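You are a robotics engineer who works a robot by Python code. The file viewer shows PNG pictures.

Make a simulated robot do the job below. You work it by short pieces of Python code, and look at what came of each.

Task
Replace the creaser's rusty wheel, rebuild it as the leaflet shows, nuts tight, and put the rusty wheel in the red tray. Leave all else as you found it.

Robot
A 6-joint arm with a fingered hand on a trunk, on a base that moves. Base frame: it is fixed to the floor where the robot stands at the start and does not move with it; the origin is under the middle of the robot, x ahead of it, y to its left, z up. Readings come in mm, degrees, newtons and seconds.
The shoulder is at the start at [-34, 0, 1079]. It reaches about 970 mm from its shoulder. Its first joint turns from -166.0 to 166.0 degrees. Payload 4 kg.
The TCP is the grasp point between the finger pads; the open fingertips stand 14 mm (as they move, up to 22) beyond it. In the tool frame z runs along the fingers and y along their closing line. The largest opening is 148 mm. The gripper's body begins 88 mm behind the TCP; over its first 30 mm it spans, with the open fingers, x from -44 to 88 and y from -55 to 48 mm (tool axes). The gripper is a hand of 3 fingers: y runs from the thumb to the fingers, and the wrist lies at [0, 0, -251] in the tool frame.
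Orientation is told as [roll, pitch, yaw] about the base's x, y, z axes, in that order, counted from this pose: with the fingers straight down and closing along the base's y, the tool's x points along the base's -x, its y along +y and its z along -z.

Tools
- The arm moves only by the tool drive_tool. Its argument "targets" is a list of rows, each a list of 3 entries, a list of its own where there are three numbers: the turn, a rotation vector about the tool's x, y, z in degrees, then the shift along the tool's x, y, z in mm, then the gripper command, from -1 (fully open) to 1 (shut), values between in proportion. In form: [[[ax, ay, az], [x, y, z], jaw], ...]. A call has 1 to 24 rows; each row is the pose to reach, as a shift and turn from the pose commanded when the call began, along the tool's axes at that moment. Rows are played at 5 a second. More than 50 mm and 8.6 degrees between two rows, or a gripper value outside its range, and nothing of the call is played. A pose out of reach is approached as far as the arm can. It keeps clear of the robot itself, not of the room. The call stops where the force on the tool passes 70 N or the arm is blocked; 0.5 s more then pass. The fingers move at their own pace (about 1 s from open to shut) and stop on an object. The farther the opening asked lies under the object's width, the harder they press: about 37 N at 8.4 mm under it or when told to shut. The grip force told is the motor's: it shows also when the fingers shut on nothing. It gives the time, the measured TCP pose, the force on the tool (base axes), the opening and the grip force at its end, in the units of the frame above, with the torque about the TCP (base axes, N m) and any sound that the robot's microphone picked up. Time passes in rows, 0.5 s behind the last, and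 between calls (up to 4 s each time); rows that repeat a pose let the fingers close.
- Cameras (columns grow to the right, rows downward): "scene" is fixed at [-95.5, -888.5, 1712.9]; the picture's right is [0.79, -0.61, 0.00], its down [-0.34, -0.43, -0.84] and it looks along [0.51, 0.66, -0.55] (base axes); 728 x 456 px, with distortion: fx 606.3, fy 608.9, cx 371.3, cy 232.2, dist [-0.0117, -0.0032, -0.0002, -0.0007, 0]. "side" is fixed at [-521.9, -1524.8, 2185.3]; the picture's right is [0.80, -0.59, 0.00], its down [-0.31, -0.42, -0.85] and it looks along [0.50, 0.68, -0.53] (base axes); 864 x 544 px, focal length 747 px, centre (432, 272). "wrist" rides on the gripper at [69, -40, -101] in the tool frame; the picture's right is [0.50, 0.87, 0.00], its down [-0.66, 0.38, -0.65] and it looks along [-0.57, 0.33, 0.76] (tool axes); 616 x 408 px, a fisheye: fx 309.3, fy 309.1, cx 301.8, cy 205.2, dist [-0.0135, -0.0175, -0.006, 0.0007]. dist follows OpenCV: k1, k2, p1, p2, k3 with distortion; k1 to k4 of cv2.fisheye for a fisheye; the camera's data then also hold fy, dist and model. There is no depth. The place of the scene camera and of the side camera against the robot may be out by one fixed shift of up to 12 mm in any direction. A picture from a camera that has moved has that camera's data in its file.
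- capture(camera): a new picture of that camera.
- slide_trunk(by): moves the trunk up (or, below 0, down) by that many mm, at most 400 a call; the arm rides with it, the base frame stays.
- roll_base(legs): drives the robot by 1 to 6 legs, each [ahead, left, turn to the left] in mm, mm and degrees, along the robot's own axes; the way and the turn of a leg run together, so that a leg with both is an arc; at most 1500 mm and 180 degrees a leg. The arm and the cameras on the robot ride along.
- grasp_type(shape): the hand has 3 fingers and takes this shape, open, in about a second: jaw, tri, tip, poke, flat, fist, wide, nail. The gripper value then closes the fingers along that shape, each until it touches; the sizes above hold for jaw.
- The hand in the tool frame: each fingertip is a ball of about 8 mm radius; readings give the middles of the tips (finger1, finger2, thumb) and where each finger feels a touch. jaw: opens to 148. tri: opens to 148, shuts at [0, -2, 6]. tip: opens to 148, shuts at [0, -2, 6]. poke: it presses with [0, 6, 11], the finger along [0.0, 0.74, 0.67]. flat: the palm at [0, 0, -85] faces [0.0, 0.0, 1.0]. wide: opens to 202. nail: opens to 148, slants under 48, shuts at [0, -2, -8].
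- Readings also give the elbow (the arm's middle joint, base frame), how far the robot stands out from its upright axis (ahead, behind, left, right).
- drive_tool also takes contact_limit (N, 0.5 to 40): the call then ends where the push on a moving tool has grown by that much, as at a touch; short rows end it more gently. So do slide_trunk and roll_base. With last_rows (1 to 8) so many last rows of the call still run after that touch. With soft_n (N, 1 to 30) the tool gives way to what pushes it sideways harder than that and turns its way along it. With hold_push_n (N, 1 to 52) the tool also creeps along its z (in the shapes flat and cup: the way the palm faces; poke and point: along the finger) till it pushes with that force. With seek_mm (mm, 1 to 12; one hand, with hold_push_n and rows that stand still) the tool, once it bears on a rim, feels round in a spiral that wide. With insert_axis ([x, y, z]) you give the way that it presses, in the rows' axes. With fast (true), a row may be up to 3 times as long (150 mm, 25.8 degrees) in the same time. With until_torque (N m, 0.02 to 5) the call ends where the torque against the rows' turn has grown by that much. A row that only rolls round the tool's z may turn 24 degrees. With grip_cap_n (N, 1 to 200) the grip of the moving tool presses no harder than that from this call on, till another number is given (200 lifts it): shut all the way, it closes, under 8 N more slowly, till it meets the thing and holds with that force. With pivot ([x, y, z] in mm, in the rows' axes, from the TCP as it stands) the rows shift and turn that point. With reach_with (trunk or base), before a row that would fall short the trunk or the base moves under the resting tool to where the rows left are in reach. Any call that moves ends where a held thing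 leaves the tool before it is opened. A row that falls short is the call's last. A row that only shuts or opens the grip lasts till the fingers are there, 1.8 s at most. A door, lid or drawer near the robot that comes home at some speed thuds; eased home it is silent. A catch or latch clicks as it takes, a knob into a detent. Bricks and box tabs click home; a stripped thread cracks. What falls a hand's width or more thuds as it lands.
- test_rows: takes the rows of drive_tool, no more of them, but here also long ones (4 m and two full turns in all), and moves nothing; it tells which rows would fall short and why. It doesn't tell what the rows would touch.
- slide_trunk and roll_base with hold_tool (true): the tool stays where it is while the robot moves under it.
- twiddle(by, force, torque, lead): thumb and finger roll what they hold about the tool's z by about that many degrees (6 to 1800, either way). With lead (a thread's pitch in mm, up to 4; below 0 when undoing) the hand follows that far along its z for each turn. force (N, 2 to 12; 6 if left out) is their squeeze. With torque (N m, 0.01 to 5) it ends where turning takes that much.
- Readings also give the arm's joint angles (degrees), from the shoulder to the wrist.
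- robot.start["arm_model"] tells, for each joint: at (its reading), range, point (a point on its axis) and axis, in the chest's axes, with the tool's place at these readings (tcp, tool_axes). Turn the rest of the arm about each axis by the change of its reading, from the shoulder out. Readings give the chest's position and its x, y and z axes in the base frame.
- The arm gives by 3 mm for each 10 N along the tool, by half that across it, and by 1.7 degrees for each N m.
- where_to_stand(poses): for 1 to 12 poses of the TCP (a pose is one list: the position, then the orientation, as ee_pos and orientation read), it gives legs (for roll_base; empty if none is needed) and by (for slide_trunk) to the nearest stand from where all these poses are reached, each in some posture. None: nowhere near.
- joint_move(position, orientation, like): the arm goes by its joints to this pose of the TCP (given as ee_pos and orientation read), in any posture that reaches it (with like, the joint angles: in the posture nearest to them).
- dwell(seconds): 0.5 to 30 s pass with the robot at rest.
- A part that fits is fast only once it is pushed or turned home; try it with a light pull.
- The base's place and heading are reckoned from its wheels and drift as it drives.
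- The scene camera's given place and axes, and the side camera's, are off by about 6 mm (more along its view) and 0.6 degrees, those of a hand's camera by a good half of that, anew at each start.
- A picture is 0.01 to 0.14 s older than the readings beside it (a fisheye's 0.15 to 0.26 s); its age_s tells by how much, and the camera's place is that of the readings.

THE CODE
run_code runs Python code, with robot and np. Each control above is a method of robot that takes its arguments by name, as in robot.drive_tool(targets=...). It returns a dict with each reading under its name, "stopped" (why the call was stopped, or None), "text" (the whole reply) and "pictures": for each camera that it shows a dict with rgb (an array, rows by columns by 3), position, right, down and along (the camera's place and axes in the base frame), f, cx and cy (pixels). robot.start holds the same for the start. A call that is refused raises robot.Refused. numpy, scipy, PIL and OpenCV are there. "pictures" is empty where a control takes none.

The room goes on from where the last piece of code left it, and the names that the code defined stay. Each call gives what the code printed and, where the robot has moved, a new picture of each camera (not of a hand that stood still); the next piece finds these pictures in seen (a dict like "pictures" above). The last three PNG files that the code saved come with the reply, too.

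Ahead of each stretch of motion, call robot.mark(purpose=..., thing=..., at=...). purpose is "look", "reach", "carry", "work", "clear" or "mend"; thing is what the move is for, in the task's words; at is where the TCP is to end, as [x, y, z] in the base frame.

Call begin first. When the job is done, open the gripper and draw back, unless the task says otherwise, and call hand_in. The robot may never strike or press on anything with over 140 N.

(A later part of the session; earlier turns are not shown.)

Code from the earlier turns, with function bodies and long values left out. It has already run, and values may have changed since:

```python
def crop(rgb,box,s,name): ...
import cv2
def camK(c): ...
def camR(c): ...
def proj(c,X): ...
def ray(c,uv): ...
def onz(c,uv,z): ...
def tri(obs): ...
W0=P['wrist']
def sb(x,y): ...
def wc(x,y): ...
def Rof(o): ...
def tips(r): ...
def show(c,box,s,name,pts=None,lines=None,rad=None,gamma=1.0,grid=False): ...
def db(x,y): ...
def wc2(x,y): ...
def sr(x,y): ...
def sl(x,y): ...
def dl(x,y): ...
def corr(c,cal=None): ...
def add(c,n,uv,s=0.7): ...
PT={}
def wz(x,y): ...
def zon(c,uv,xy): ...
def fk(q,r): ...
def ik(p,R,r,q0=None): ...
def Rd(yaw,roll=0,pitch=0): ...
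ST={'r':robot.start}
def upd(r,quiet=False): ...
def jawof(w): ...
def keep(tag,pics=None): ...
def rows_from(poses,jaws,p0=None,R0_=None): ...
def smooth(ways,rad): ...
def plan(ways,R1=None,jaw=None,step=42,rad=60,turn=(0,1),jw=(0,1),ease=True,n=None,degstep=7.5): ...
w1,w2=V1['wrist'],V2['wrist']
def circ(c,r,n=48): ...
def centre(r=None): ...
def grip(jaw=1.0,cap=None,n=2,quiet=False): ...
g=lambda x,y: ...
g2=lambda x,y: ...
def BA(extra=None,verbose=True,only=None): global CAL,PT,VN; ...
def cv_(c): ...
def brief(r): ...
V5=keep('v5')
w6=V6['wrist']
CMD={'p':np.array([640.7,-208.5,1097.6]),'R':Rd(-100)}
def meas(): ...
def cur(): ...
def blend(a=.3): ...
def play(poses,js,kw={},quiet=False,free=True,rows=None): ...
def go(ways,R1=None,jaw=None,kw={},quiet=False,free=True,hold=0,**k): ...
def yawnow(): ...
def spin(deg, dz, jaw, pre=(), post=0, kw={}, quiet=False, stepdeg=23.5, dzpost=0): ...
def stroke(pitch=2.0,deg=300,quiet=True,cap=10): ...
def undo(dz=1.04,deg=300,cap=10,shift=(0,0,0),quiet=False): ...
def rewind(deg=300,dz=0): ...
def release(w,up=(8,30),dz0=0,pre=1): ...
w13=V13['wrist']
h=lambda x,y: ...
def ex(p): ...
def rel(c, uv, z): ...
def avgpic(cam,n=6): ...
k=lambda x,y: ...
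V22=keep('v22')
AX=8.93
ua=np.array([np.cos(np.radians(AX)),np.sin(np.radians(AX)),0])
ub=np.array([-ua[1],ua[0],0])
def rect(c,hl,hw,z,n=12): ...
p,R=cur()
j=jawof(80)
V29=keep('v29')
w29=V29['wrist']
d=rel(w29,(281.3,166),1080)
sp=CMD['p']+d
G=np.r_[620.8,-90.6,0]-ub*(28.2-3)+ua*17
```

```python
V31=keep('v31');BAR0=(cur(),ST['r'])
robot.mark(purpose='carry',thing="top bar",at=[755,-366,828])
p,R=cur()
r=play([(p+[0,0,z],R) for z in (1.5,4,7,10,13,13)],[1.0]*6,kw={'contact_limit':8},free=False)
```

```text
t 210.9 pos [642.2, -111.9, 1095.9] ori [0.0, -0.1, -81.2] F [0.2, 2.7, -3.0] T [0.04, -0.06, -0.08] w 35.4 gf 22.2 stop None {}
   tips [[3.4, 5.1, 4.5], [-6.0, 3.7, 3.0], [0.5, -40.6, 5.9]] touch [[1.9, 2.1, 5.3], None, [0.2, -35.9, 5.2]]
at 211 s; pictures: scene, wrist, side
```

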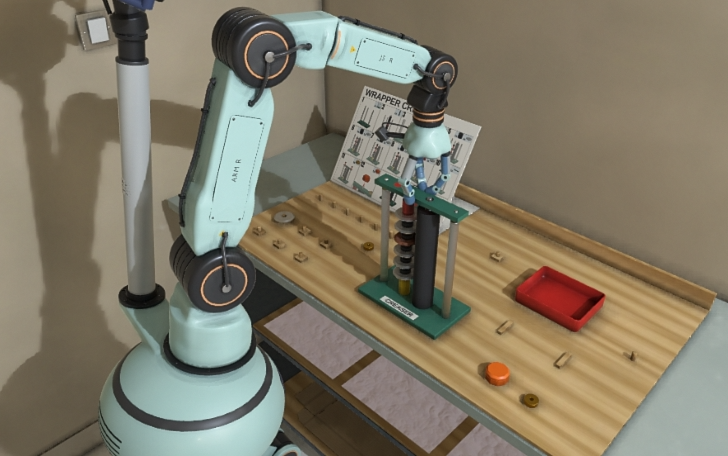

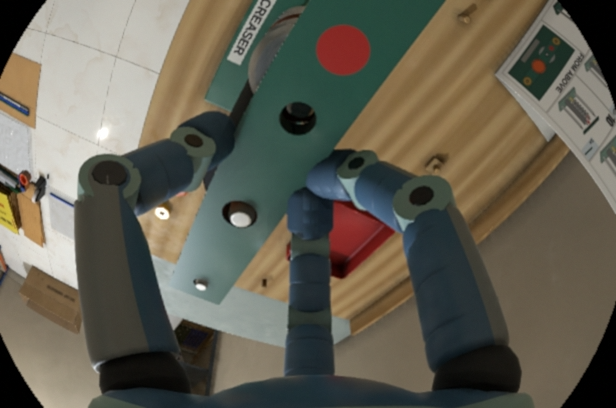

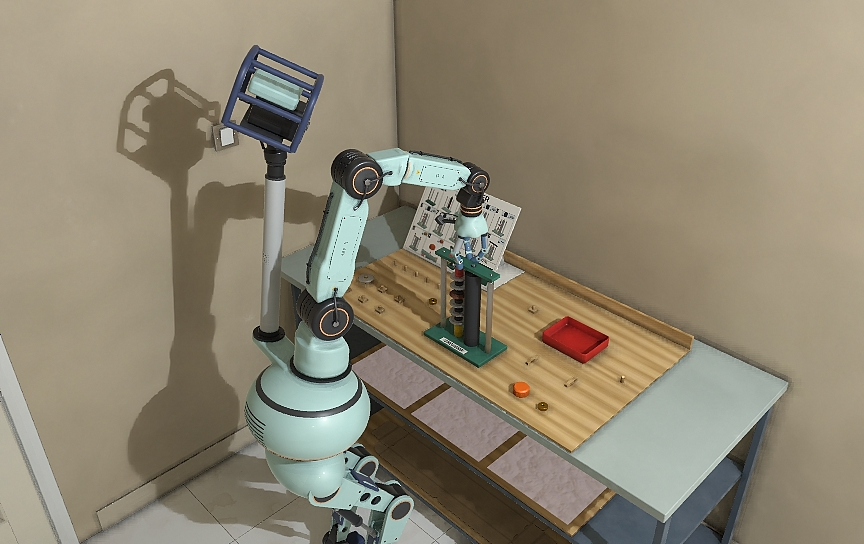

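```python
V32=keep('v32')
p,R=cur()
r=play([(p+[0,.3,z],R) for z in (3,6,9,12,16,21,27,27)],[1.0]*8,kw={'contact_limit':8},free=False)
```

```text
t 212.8 pos [641.3, -112.1, 1123.4] ori [0.1, 0.0, -81.2] F [-0.5, 0.1, -1.7] T [0.0, -0.08, 0.02] w 35.4 gf 22.2 stop None {}
   tips [[3.4, 5.1, 4.5], [-5.8, 4.8, 3.3], [0.5, -40.6, 5.9]] touch [None, None, [0.0, -35.8, 4.9]]
at 213 s; pictures: scene, wrist, side
```

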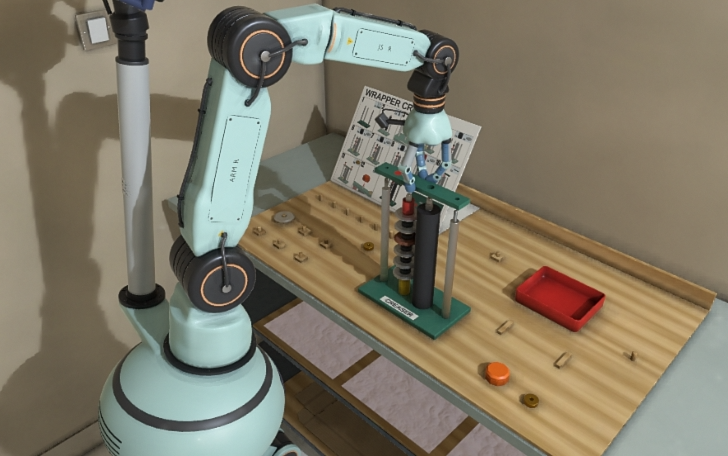

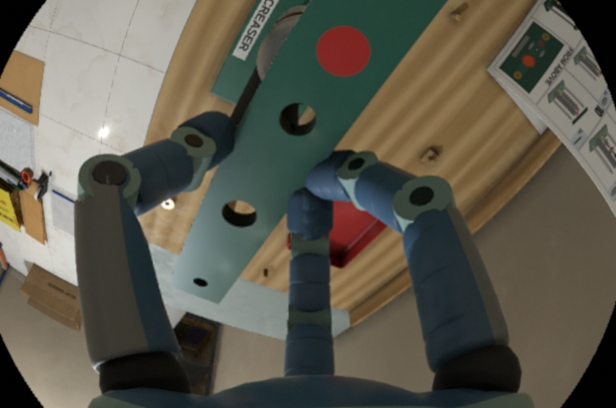

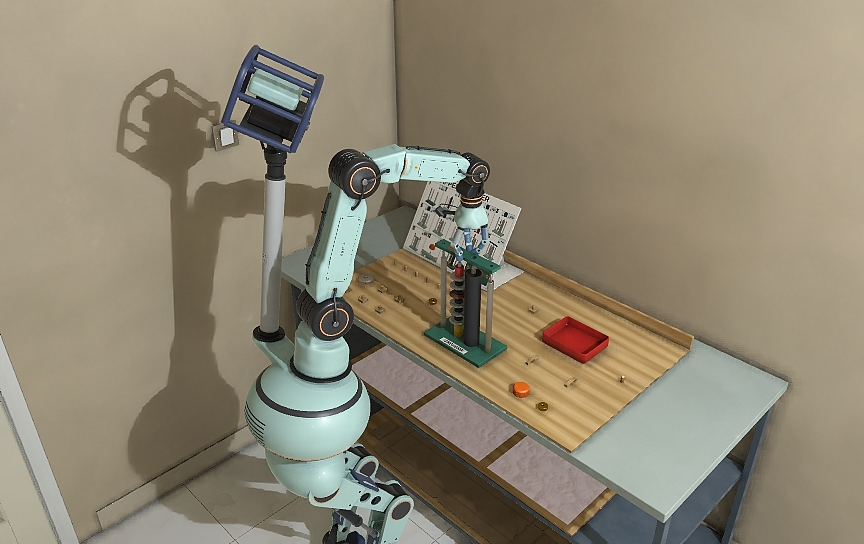

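```python
V33=keep('v33')
show(corr(V5['wrist']),(200,260,460,360),5,'a.png',gamma=.7,grid=True,pts=[PT['rest1'],PT['rest2']])
show(corr(V33['scene']),(485,310,585,380),10,'b.png',gamma=.8,grid=True,pts=[PT['rest1'],PT['rest2']])
show(corr(V33['scene']),(370,150,475,310),7,'c.png',gamma=.8,grid=True)
```

```text
at 213 s; pictures: a.png, b.png, c.png
```

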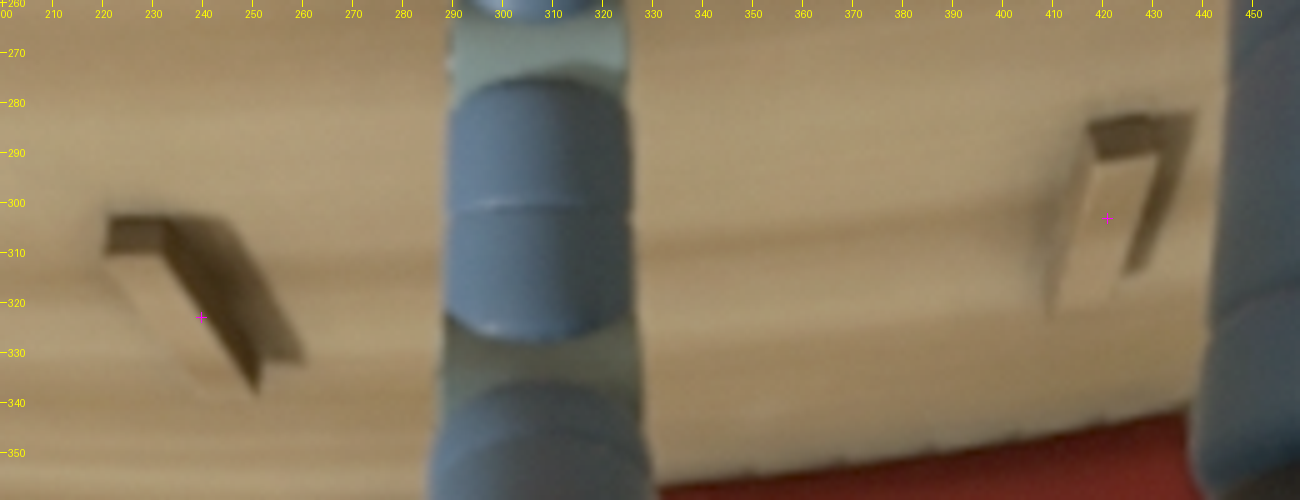

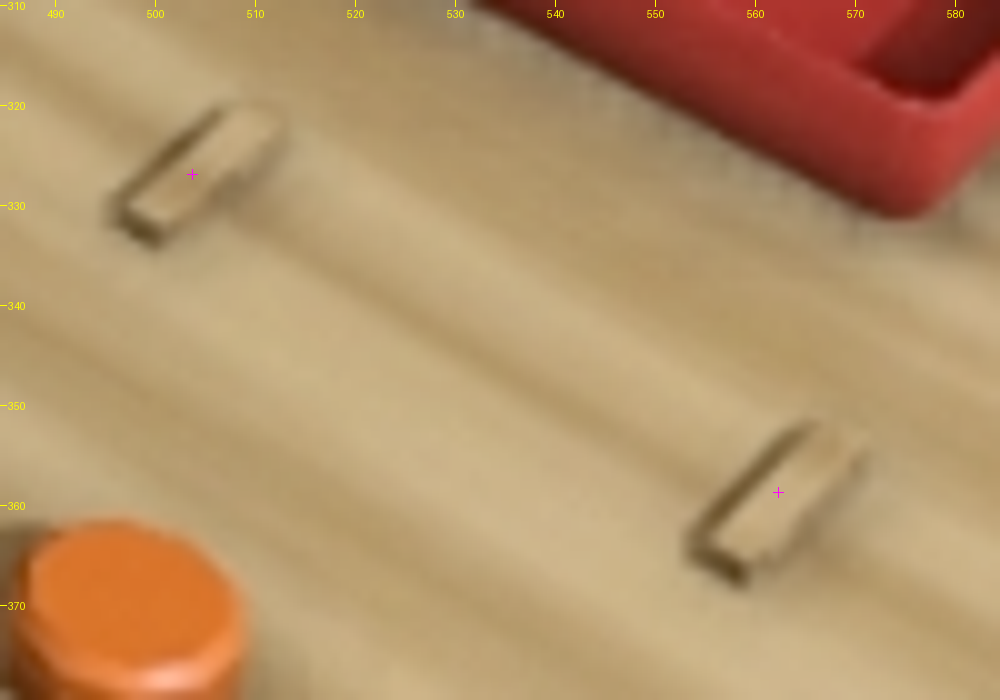

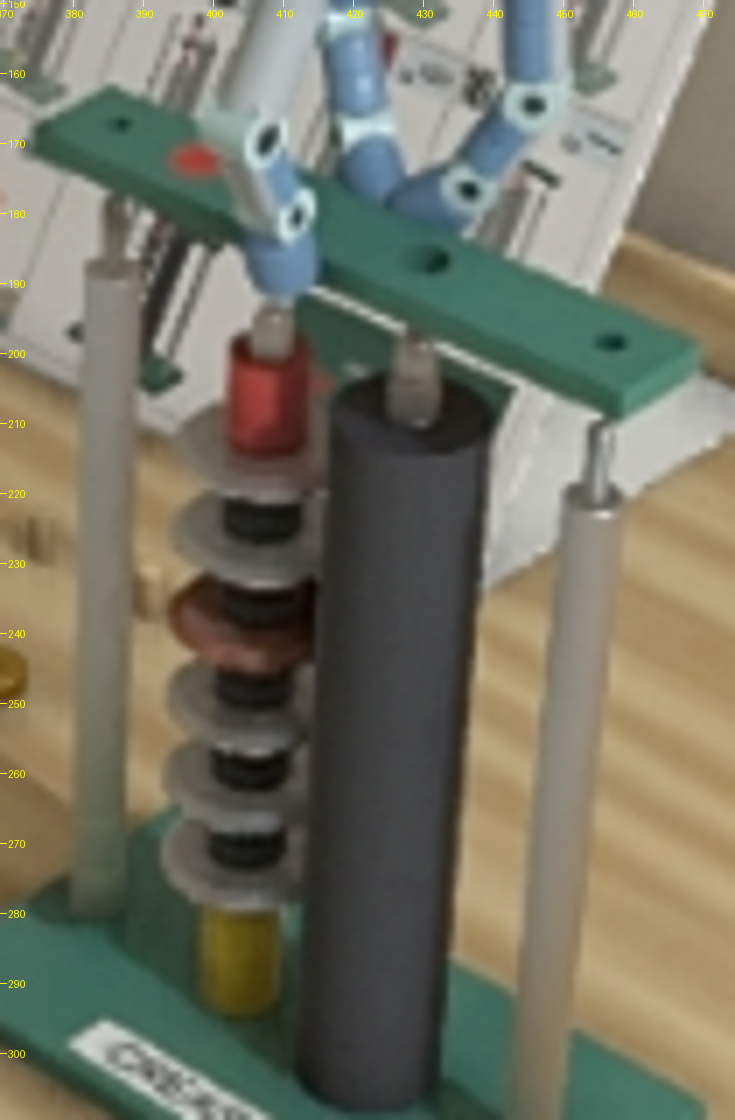

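```python
c5=corr(V5['wrist']);RS=[]
for fb,ft,bt in [((423,283.3),(424.5,291),(415,322)),((226.5,302.5),(226,310),(245,338))]:
    B=onz(c5,fb,809);Tt=zon(c5,ft,B);Bk=onz(c5,bt,Tt[2]);print(B,Tt,Bk);RS.append((Tt+Bk)/2)
RC=(RS[0]+RS[1])/2;print(RC)
G=RC+ua*17+ub*4;G[2]=0;print(G)
zc=RC[2]+12
p,R=cur()
r=go([p+[0,0,18],G+[0,0,1145],G+[0,0,zc+14]],rad=60,step=36)
r=go([G+[0,0,zc-8]],kw={'contact_limit':4},step=2.5,ease=False)
```

```text
[ 702.8 -308.9  809. ] [ 703.  -309.4  815.3] [ 750.1 -301.9  815.3]
[ 723.4 -446.9  809. ] [ 723.5 -446.5  815.3] [ 771.5 -439.9  815.3]
[ 737.  -374.4  815.3]
[ 753.2 -367.8    0. ]
t 216.9 pos [753.8, -367.6, 841.8] ori [0.1, 0.1, -81.2] F [-0.7, 0.3, -2.2] T [-0.01, 0.0, -0.01] w 35.2 gf 22.1 stop None {}
   tips [[3.4, 5.1, 4.5], [-6.1, 5.2, 2.1], [-0.1, -39.6, 6.2]] touch [None, None, [-0.6, -36.4, 4.6]]
t 218.9 pos [753.7, -366.8, 827.8] ori [0.0, 0.0, -81.2] F [1.0, 0.2, -0.9] T [0.01, 0.02, 0.0] w 35.2 gf 22.2 stop stopped in row 8: the force on the tool changed by as much as was asked; the commanded pose now lies on the row's line, as far along as the tool got {}
   tips [[3.4, 5.1, 4.5], [-6.1, 5.2, 2.1], [-0.1, -40.8, 4.8]] touch [None, None, [0.0, -36.8, 5.2]]
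at 219 s; pictures: scene, wrist, side
```

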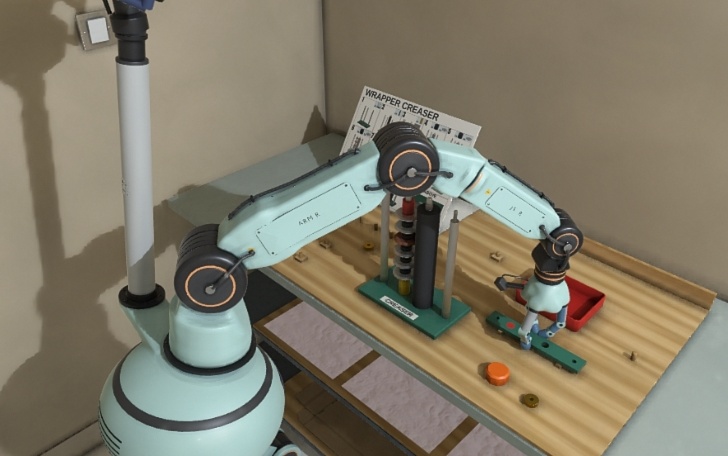

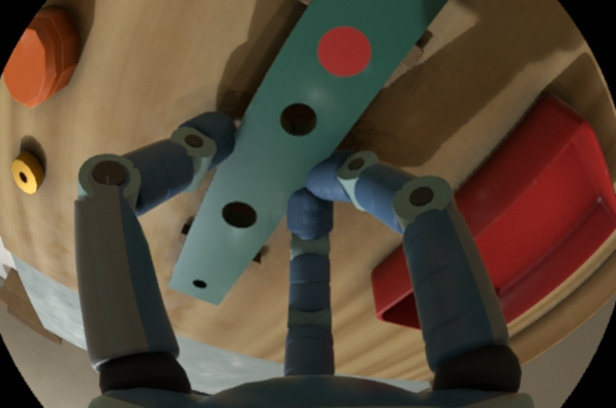

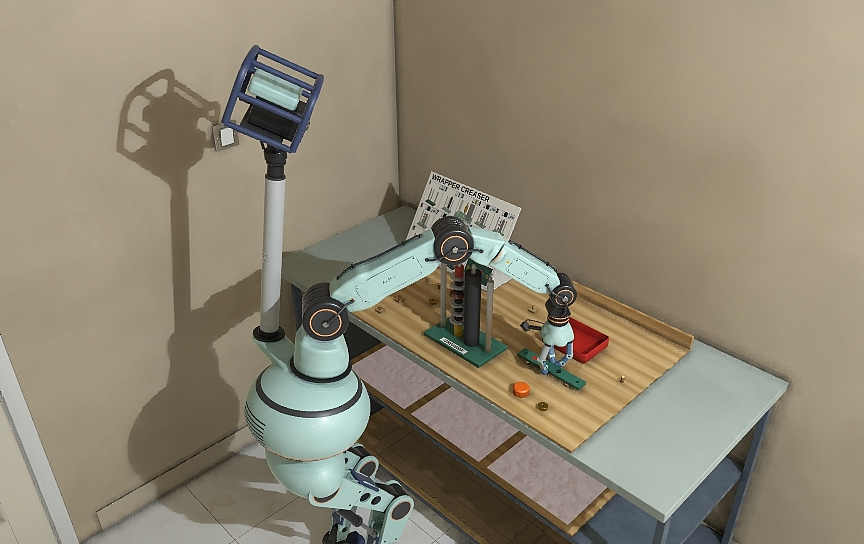

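```python
V34=keep('v34');BAR1=(cur(),ST['r'])
robot.mark(purpose='clear',thing="top bar",at=[754,-367,865])
r=release(86,up=(8,34),dz0=0.3)
SP=np.array([620.8,-90.6,0.])
robot.mark(purpose='reach',thing="red spacer",at=[619,-91,1062])
G=SP-ua*2
r=go([(752,-367,1150),G+[0,0,1150],G+[0,0,1120]],Rd(-31),jawof(40),rad=70,turn=(.3,.95),jw=(.15,.7))
```

```text
t 220.8 pos [753.7, -367.2, 863.1] ori [0.1, 0.0, -81.2] F [-0.7, 0.2, -0.7] T [0.03, -0.02, 0.03] w 85.5 gf 0.0 stop None {}
   tips [[43.6, 24.9, 6.2], [-43.6, 25.1, 5.9], [-0.2, -51.8, 6.5]] touch None
t 224.4 pos [619.0, -92.0, 1121.5] ori [-0.1, -0.2, -30.8] F [-0.6, 0.8, 0.3] T [-0.02, 0.04, 0.03] w 38.2 gf 0.1 stop None {}
   tips [[23.6, 14.4, 5.8], [-23.6, 14.0, 5.9], [0.4, -27.7, 6.6]] touch None
at 224 s; pictures: scene, wrist, side
```

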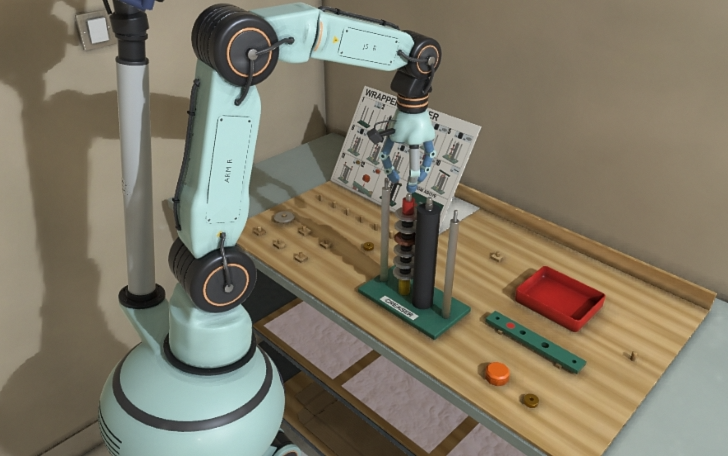

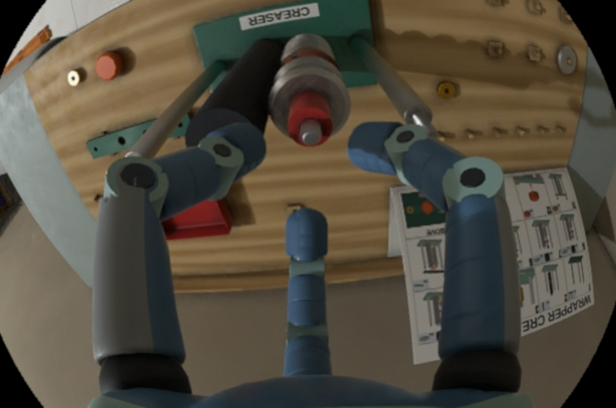

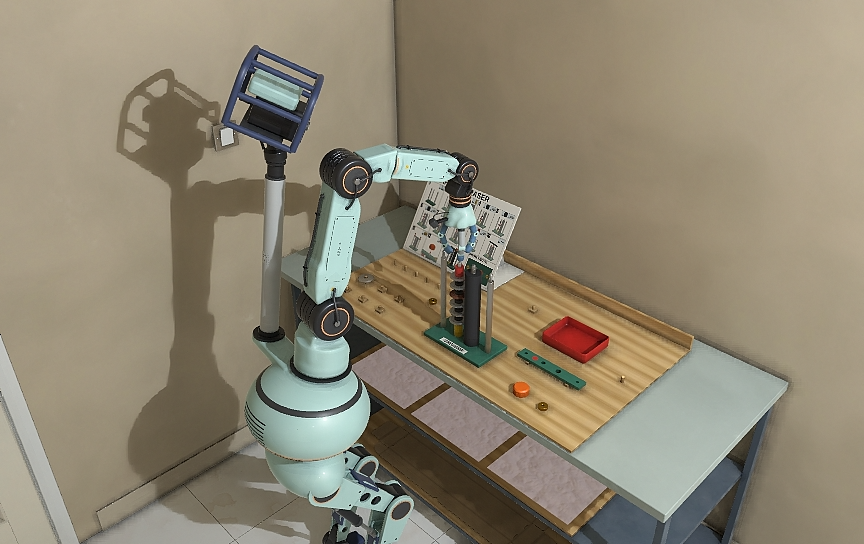

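```python
V35=keep('v35');w35=V35['wrist']
RO=np.array([629.1,-143.5,0]);PL=np.r_[PT['studL'][:2],0];PR=np.r_[PT['studR'][:2],0]
def Z(p,z): return np.array([p[0],p[1],z],float)
L=[circ(Z(SP,z),27) for z in (1030,999,968)]+[circ(Z(SP,z),12) for z in (1066,1033)]+[circ(Z(SP,1080),3.8),circ(Z(RO,1068),22.5),circ(Z(PL,1069),8.5),circ(Z(PL,1092),3)]
show(corr(w35),(170,20,450,190),5,'a.png',gamma=.7,lines=L,grid=True)
s33=avgpic('scene',6)
L2=[circ(Z(SP,z),27) for z in (1030,999,968,937,906,875)]+[circ(Z(SP,z),12) for z in (1066,)]+[circ(Z(SP,1080),3.8),circ(Z(RO,1068),22.5),circ(Z(PL,1069),8.5),circ(Z(PR,1069),8.5)]
show(corr(V33['scene']),(370,170,470,300),8,'b.png',gamma=.8,lines=L2,grid=True)
# finger joints from the wrist pictures: dark caps
def cap(c,uv,r=11):
    g=c['rgb'].astype(float).mean(2);u,v=int(uv[0]),int(uv[1]);sub=g[v-r-4:v+r+5,u-r-4:u+r+5]
    m=(sub<(sub[r+2:r+7,r+2:r+7].mean()+18)).astype(np.uint8);n,lab,st,ce=cv2.connectedComponentsWithStats(m)
    k=lab[r+4,r+4];return ce[k]+[u-r-4,v-r-4]
def toolray(c,uv):
    cc=corr(c);R=Rof(c['r']['orientation']);return R.T@(cc['position']-c['r']['ee_pos']),R.T@ray(cc,uv)
W0['r']=robot.start
for c,pip,dip in [(w1,(97,174),(114,107)),(w2,(100,174),(180,136)),(w6,(130,175),(216,148)),(w35,(135,177),(222,150)),(w13,(157,180),(243,160))]:
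    out=[]
    for uv,r_ in((pip,16),(dip,9)):
        o,d=toolray(c,cap(c,uv,r_));X=o+d*(11-o[0])/d[0];out.append(X)
    print(c['r']['grip_width'],c['r']['fingertips'][2],'PIP',out[0],'DIP',out[1])
```

```text
148.1 [0.1, -81.9, 5.9] PIP [ 11.  -66.1 -46.9] DIP [ 11.  -78.3 -17.3]
75.9 [-0.2, -46.6, 6.0] PIP [ 11.  -65.8 -43.8] DIP [ 11.  -53.4 -14.6]
45.0 [1.0, -31.1, 6.2] PIP [ 11.  -57.3 -43.2] DIP [ 11.  -40.2 -16.5]
38.2 [0.4, -27.7, 6.6] PIP [ 11.  -54.2 -41.8] DIP [ 11.  -36.7 -15.5]
23.5 [0.3, -17.9, 5.0] PIP [ 11.  -49.6 -40.5] DIP [ 11.  -29.7 -16.4]
at 224 s; pictures: a.png, b.png
```

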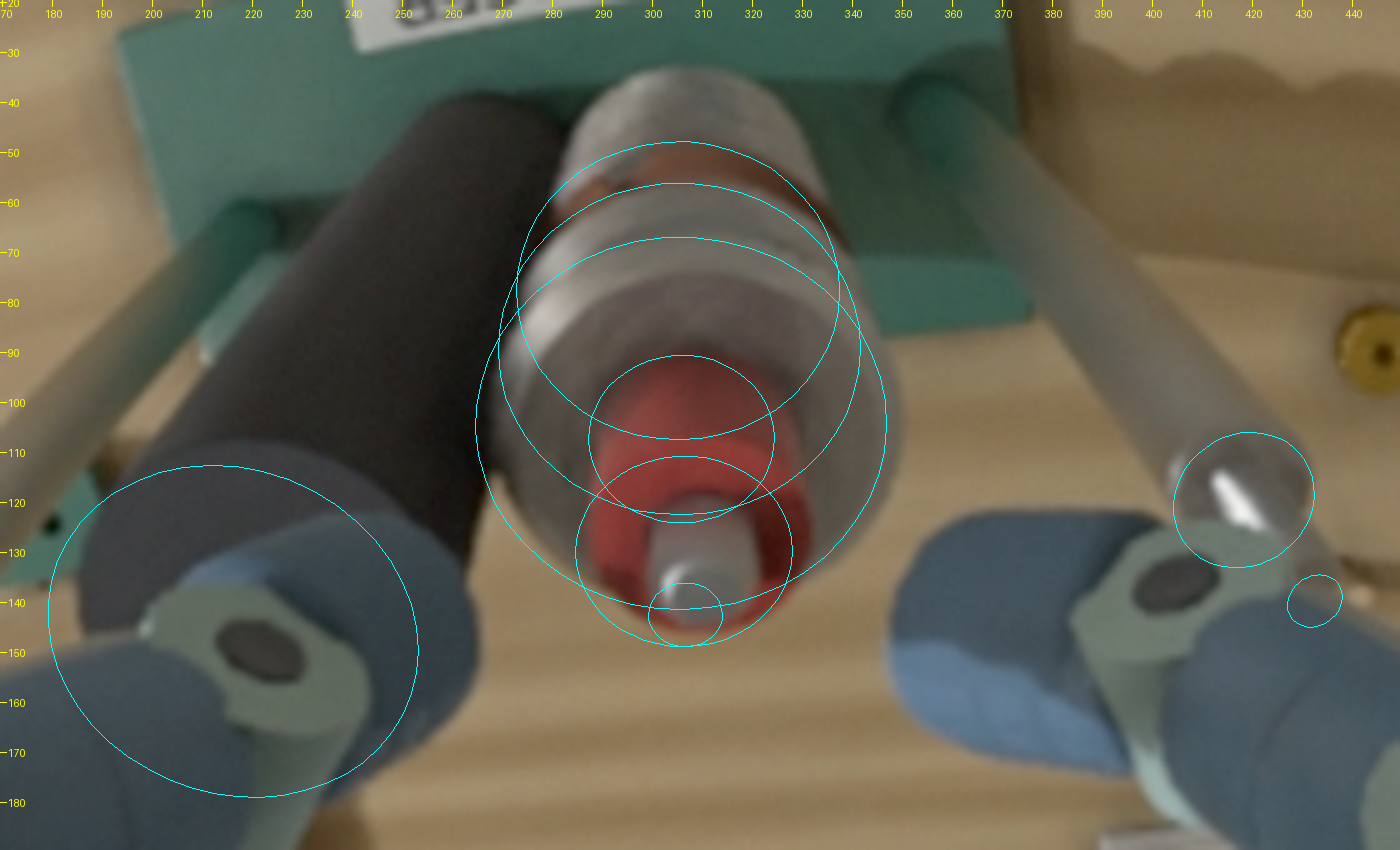

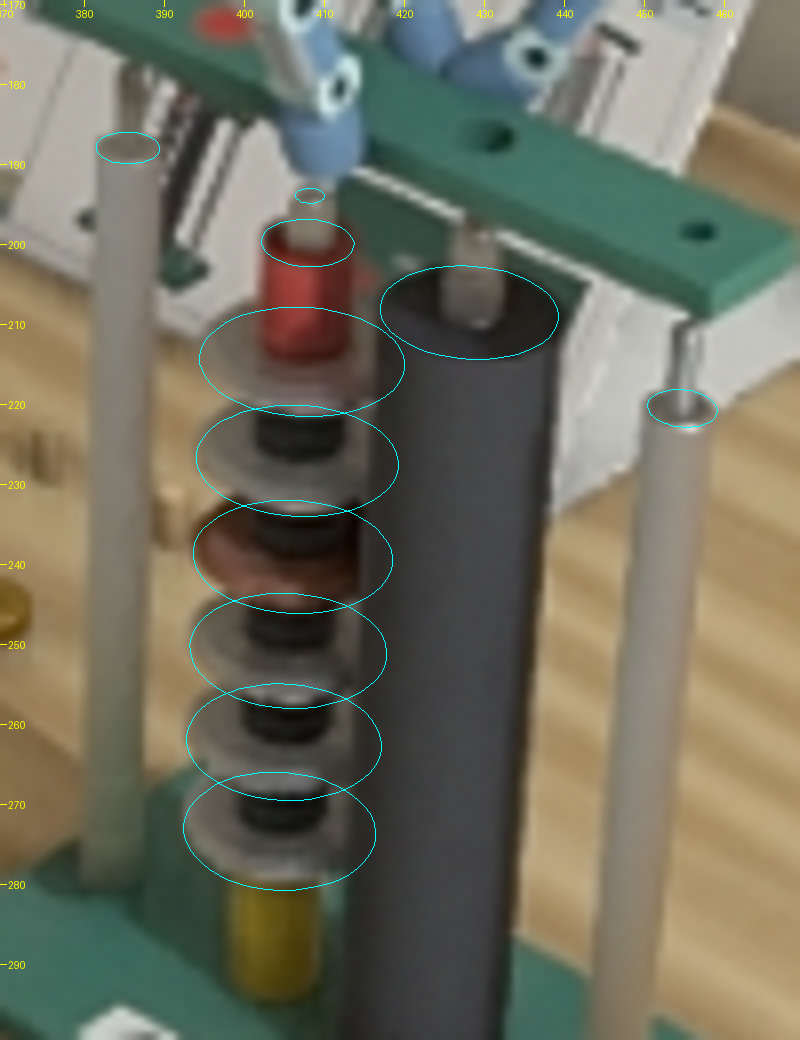

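```python
FT=np.array([[7,44,-39,22,-16],[17.9,49.6,-40.5,29.7,-16.2],[27.7,54.5,-41.8,37,-15.8],[31.1,57.3,-43,40.2,-16],[46.6,65.8,-43.8,53.4,-14.8],[82,66.1,-46.9,78.3,-17.3]])
FD=[np.array([.866,.5,0]),np.array([-.866,.5,0]),np.array([0,-1.,0])]
def handpts(rs):
    out=[]
    for i,(d,r_) in enumerate(zip(FD,rs)):
        a=[np.interp(r_,FT[:,0],FT[:,k]) for k in range(1,5)]
        J=[(34,-88),(a[0],a[1]),(a[2],a[3]),(r_+1,5)]
        for (r1,z1),(r2,z2),rad in zip(J[:-1],J[1:],(12,11,10)):
            for t in np.linspace(0,1,8): out.append([*(d*(r1+t*(r2-r1))+[0,0,z1+t*(z2-z1)]),rad,i])
        out.append([*(d*33+[0,0,-103]),15,3])
    for t in np.linspace(.4,1,4): out.append([69*t,-40*t,-103,17 if t==1 else 9,4])
    for a in np.linspace(0,2*np.pi,12,endpoint=False): out.append([24*np.cos(a),24*np.sin(a),-101,14,3])
    out.append([0,0,-100,15,3])
    return np.array(out)
OB={'roller':(RO,820,1069.5,22.5),'shaft':(RO,1069,1094,6),'postL':(PL,820,1070.5,8.5),'studL':(PL,1070,1093,4),'postR':(PR,820,1070.5,8.5),'studR':(PR,1070,1093,4),'spindle':(SP,820,1081,5)}
def clear(p,R,rs,ob=OB):
    H=handpts(rs);X=H[:,:3]@R.T+p;res={}
    for n,(c,z0,z1,r_) in ob.items():
        dr=np.hypot(X[:,0]-c[0],X[:,1]-c[1])-r_;dz=np.maximum(X[:,2]-z1,z0-X[:,2])
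        d=np.where((dr>0)&(dz>0),np.hypot(dr,dz),np.maximum(dr,dz))-H[:,3];k=d.argmin();res[n]=(round(float(d[k]),1),int(H[k,4]))
    return res
for nm,z,r_ in [('red',1062,27),('w6',1036,42),('A',1024,27),('w5',1005,42),('B',999,27)]:
    for off in (0,3,5):
        best=max(((min(v[0] for k,v in clear(Z(SP-ua*off,z),Rd(y),[r_]*3).items() if k not in('spindle',)),y) for y in np.arange(-40,-20,.5)))
        print(nm,off,best,clear(Z(SP-ua*off,z),Rd(best[1]),[r_]*3))
print(rel(w35,(309.2,138.5),1080.5),CMD['p'])
```

```text
red 0 (5.5, np.float64(-36.0)) {'roller': (5.6, 2), 'shaft': (20.8, 2), 'postL': (11.0, 0), 'studL': (5.5, 0), 'postR': (76.5, 2), 'studR': (75.2, 2), 'spindle': (13.0, 1)}
red 3 (7.5, np.float64(-36.0)) {'roller': (7.5, 2), 'shaft': (22.9, 2), 'postL': (12.1, 0), 'studL': (7.5, 0), 'postR': (77.8, 2), 'studR': (76.5, 2), 'spindle': (10.1, 1)}
red 5 (8.9, np.float64(-36.0)) {'roller': (8.9, 2), 'shaft': (24.4, 2), 'postL': (12.9, 0), 'studL': (9.0, 0), 'postR': (78.6, 2), 'studR': (77.5, 2), 'spindle': (8.2, 1)}
w6 0 (1.9, np.float64(-31.0)) {'roller': (1.9, 2), 'shaft': (18.0, 2), 'postL': (2.3, 0), 'studL': (5.8, 0), 'postR': (62.7, 2), 'studR': (66.6, 2), 'spindle': (28.0, 1)}
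w6 3 (4.6, np.float64(-31.5)) {'roller': (4.7, 2), 'shaft': (21.2, 2), 'postL': (4.6, 0), 'studL': (8.1, 0), 'postR': (64.7, 2), 'studR': (68.7, 2), 'spindle': (25.1, 1)}
w6 5 (6.4, np.float64(-31.5)) {'roller': (6.4, 2), 'shaft': (23.0, 2), 'postL': (6.5, 0), 'studL': (10.0, 0), 'postR': (65.8, 2), 'studR': (69.7, 2), 'spindle': (23.1, 1)}
A 0 (1.2, np.float64(-31.5)) {'roller': (1.2, 2), 'shaft': (16.8, 2), 'postL': (1.4, 0), 'studL': (6.4, 0), 'postR': (66.2, 2), 'studR': (70.8, 2), 'spindle': (13.0, 0)}
A 3 (3.5, np.float64(-31.5)) {'roller': (3.5, 2), 'shaft': (19.2, 2), 'postL': (4.0, 0), 'studL': (8.9, 0), 'postR': (67.4, 2), 'studR': (72.0, 2), 'spindle': (10.1, 1)}
A 5 (5.3, np.float64(-32.0)) {'roller': (5.4, 2), 'shaft': (21.2, 2), 'postL': (5.3, 0), 'studL': (10.2, 0), 'postR': (68.8, 2), 'studR': (73.4, 2), 'spindle': (8.1, 1)}
w5 0 (1.1, np.float64(-31.0)) {'roller': (1.1, 2), 'shaft': (13.0, 3), 'postL': (1.3, 0), 'studL': (7.6, 0), 'postR': (62.1, 2), 'studR': (69.5, 2), 'spindle': (9.0, 3)}
w5 3 (3.6, np.float64(-31.0)) {'roller': (3.6, 2), 'shaft': (13.5, 3), 'postL': (4.1, 0), 'studL': (9.9, 0), 'postR': (63.6, 2), 'studR': (71.0, 2), 'spindle': (9.0, 3)}
w5 5 (5.5, np.float64(-31.5)) {'roller': (5.6, 2), 'shaft': (13.8, 3), 'postL': (5.5, 0), 'studL': (11.1, 0), 'postR': (65.2, 2), 'studR': (72.4, 2), 'spindle': (9.0, 3)}
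B 0 (0.6, np.float64(-32.0)) {'roller': (0.6, 2), 'shaft': (11.1, 3), 'postL': (1.0, 0), 'studL': (11.0, 0), 'postR': (66.6, 2), 'studR': (75.2, 2), 'spindle': (3.0, 3)}
B 3 (3.1, np.float64(-32.0)) {'roller': (3.1, 2), 'shaft': (11.6, 3), 'postL': (3.5, 0), 'studL': (12.7, 0), 'postR': (67.9, 2), 'studR': (76.3, 2), 'spindle': (3.0, 3)}
B 5 (4.8, np.float64(-32.5)) {'roller': (5.1, 2), 'shaft': (11.6, 3), 'postL': (4.8, 0), 'studL': (13.6, 0), 'postR': (69.2, 2), 'studR': (77.4, 2), 'spindle': (3.0, 3)}
[ -0.9   2.7 -41. ] [ 618.9  -91.2 1120.5]
at 224 s; pictures: none, as the robot has not moved
```

```python
G=cur()[0]+[-1,1.9,0];G[2]=1062
r=go([Z(G,1090)],Rd(-35),n=2,quiet=True,free=False)
r=go([G],kw={'contact_limit':4},step=6,ease=False,free=False)
if r['stopped'] is None: r=grip(1.0,10)
```

```text
t 226.7 pos [617.5, -89.8, 1061.8] ori [-0.2, -0.1, -34.9] F [-0.1, 0.4, 0.2] T [0.01, 0.0, 0.01] w 38.2 gf 0.0 stop None {}
   tips [[23.6, 14.4, 5.8], [-23.6, 14.0, 5.9], [0.4, -27.7, 6.6]] touch None
t 228.2 pos [617.4, -89.9, 1061.8] ori [-0.2, -0.1, -34.9] F [0.28, 0.04, 0.09] T [0.01, 0.03, -0.07] w 19.1 gf 9.8 stop None {}
   tips [[13.3, 7.2, 5.0], [-18.7, 11.3, 5.7], [-0.1, -14.2, 4.3]] touch [[7.7, 5.5, 4.9], [-14.6, 8.7, 6.2], [-1.8, -9.3, 4.5]]
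   centre (array([ 621.9,  -89.6, 1056.8]), np.float64(17.377269205071553))
at 228 s; pictures: scene, wrist, side
```

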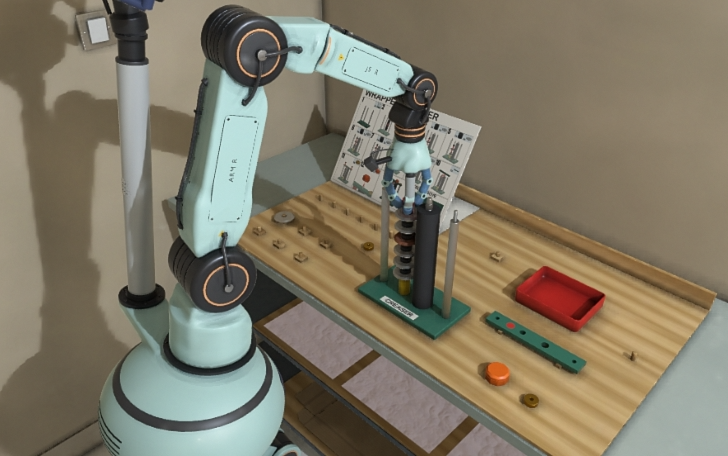

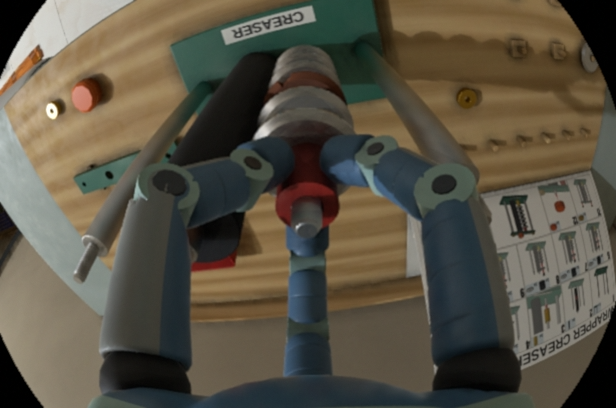

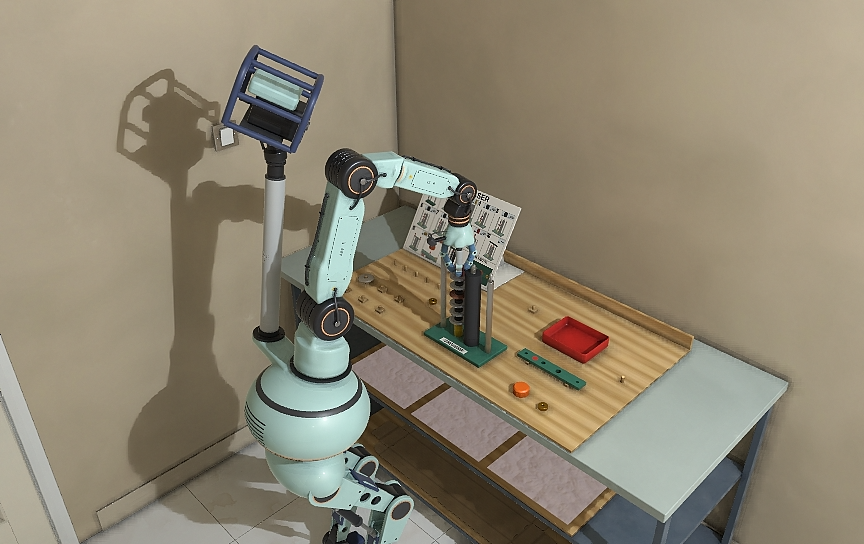

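```python
V36=keep('v36');w36=V36['wrist']
show(corr(w36),(255,130,360,260),8,'a.png',gamma=.7,grid=True,lines=[circ(Z([621.9,-89.6],z),r_) for z,r_ in ((1080,3.8),(1066,12))])
show(corr(w36),(50,0,480,300),3,'b.png',gamma=.7,grid=True,pts=[PT[n] for n in ('bFR','bBR','studR','studL','spin')])
show(corr(w35),(180,0,480,160),4.5,'c.png',gamma=.6,grid=True,pts=[PT[n] for n in ('bFR','bBR','studR','studL','spin')])
```

```text
at 228 s; pictures: a.png, b.png, c.png
```

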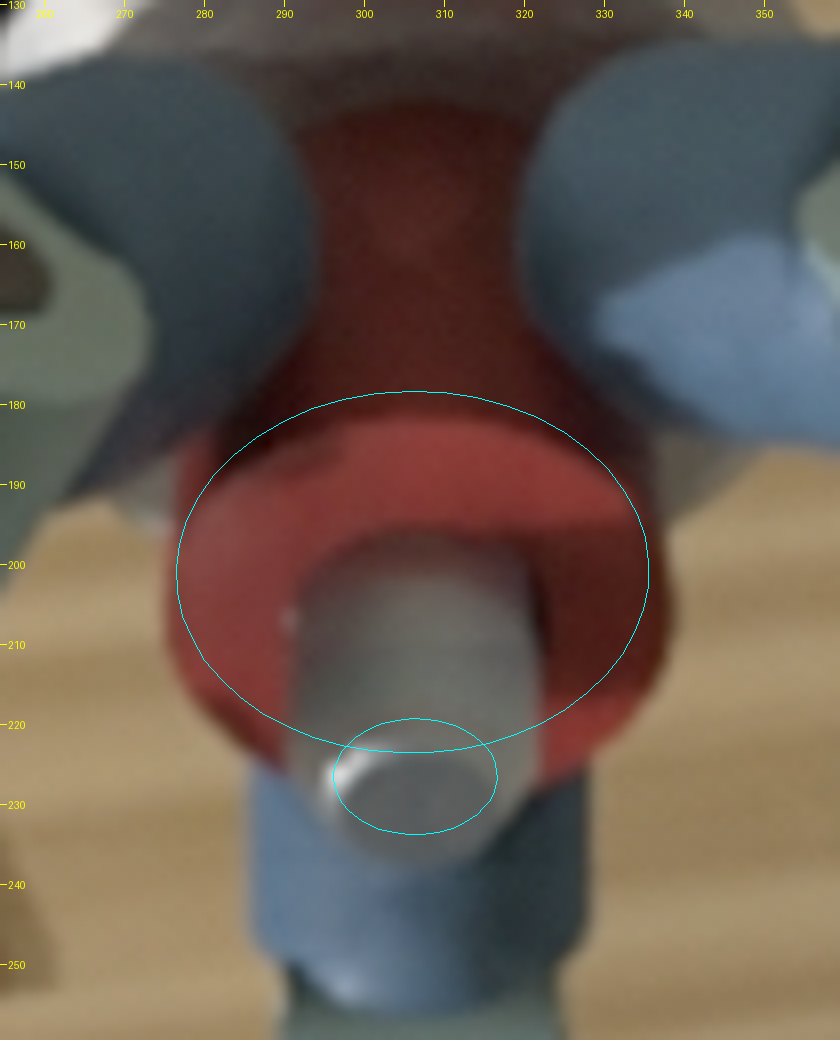

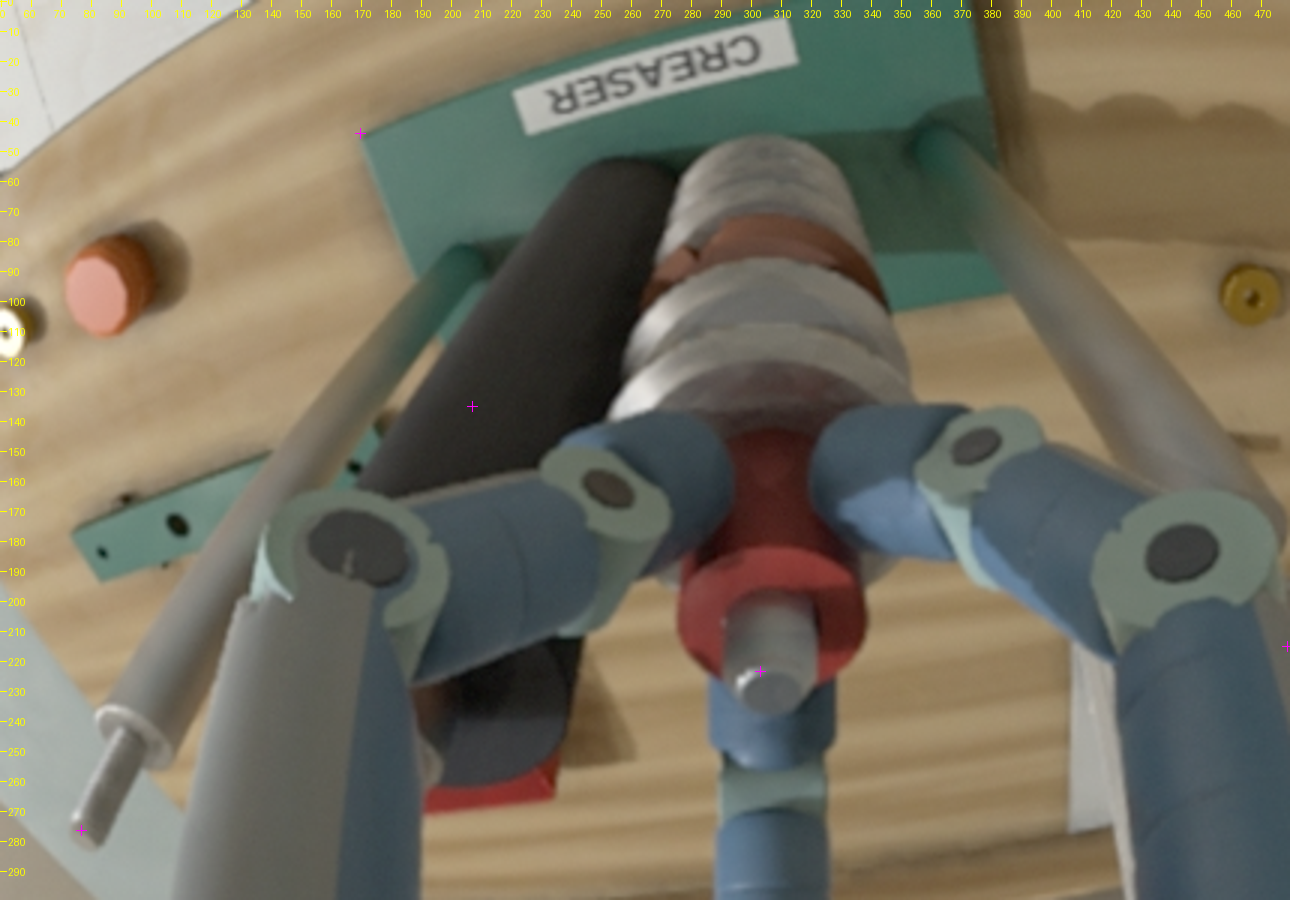

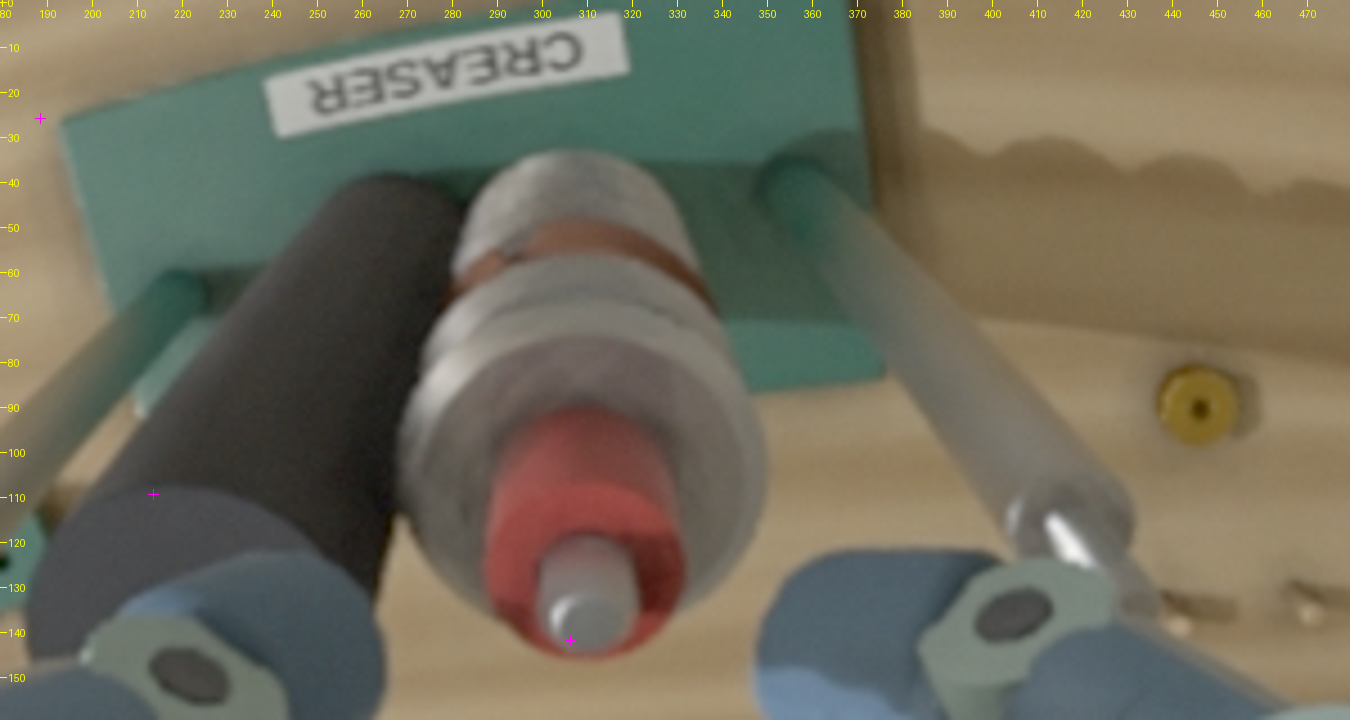

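```python
def snap(cam='wrist',n=1):
    ps=[robot.capture(camera=cam) for i in range(n)];c=dict(ps[0]['pictures'][cam])
    if n>1: c['rgb']=np.mean([p['pictures'][cam]['rgb'] for p in ps],0).round().astype(np.uint8)
    c['name']=cam;c['r']=ps[0] if 'ee_pos' in ps[0] else ST['r'];return c
def inhand(r=None):
    r=r or ST['r'];t=np.array(r['fingertips']);A=2*(t[1:,:2]-t[0,:2]);b=(t[1:,:2]**2).sum(1)-(t[0,:2]**2).sum()
    return np.r_[np.linalg.solve(A,b),t[:,2].mean()]
RED0=(cur(),ST['r'])
robot.mark(purpose='carry',thing="red spacer",at=[535,95,837])
p,R=cur()
r=go([Z(p,1118)],kw={'contact_limit':6},step=6,ease=False,free=False)
if r['stopped'] is None:
    r=go([Z(p,1145),(535,95,1140),(535,95,848)],Rd(-31),rad=70)
    r=go([(535,95,828)],kw={'contact_limit':3},step=2.5,ease=False)
```

```text
t 230.8 pos [618.0, -91.1, 1117.8] ori [-0.2, -0.1, -34.9] F [0.1, 0.2, 0.5] T [-0.02, 0.02, 0.01] w 18.2 gf 10.1 stop None {}
   tips [[13.5, 7.2, 5.5], [-19.0, 11.1, 5.6], [-0.3, -14.6, 6.2]] touch [[7.4, 4.6, 6.2], [-15.4, 8.6, 6.6], [-1.0, -8.6, 5.4]]
t 234.1 pos [534.5, 93.1, 847.8] ori [-0.3, 0.1, -31.2] F [-1.3, 0.0, 0.0] T [0.01, -0.04, 0.02] w 16.8 gf 10.4 stop None {}
   tips [[11.8, 6.6, 6.6], [-20.2, 11.2, 5.9], [-0.3, -14.6, 6.2]] touch [[7.3, 4.7, 6.0], [-14.5, 9.3, 6.0], [-1.2, -8.8, 5.8]]
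t 236.2 pos [535.1, 94.7, 831.5] ori [-0.3, 0.0, -31.2] F [0.5, 0.6, 0.1] T [0.01, 0.03, -0.01] w 18.0 gf 10.1 stop stopped in row 8: the force on the tool changed by as much as was asked; the commanded pose now lies on the row's line, as far along as the tool got {}
   tips [[12.5, 7.2, 6.8], [-19.0, 10.6, 6.2], [-0.3, -14.6, 6.2]] touch [[7.1, 5.0, 5.4], [-15.2, 9.1, 5.8], [-1.9, -9.3, 5.9]]
at 236 s; pictures: scene, wrist, side
```

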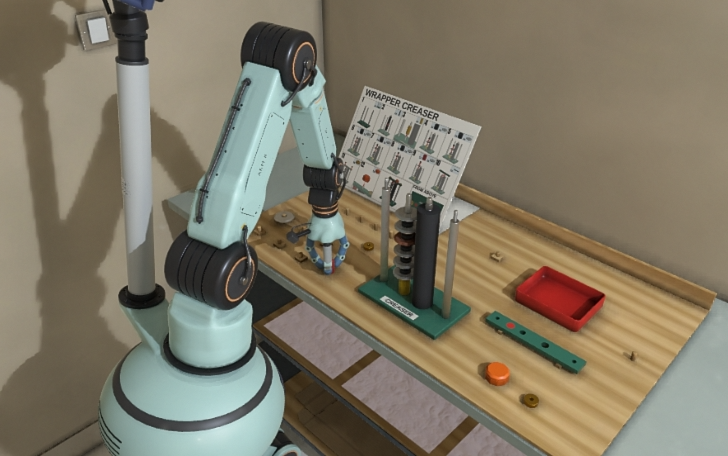

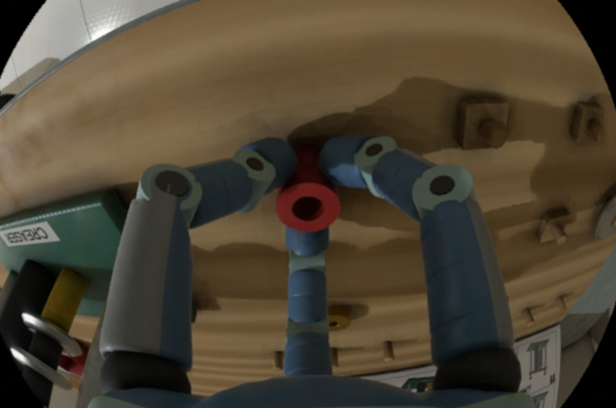

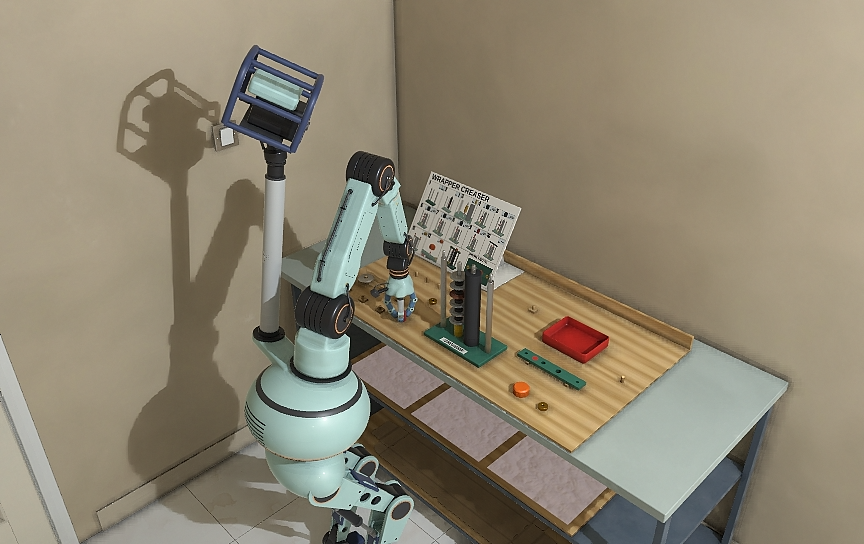

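```python
w37=snap('wrist',4);print(w37['position'],seen['wrist']['position']);V37=keep('v37')
RED1=(cur(),centre()[0],ST['r']);print(RED1[1])
show(corr(w37),(440,75,616,260),6,'a.png',gamma=.6,grid=True,pts=[PT[n] for n in PT])
show(corr(w37),(0,240,130,408),6,'b.png',gamma=.6,grid=True,lines=[circ(Z(SP,z),27) for z in (877,908)])
show(corr(V22['wrist']),(470,0,590,100),8,'c.png',gamma=.6,grid=True,pts=[PT[n] for n in PT])
```

```text
[455.6  97.1 930. ] [455.6  97.1 930. ]
[539.6  94.5 825.1]
at 236 s; pictures: a.png, b.png, c.png
```

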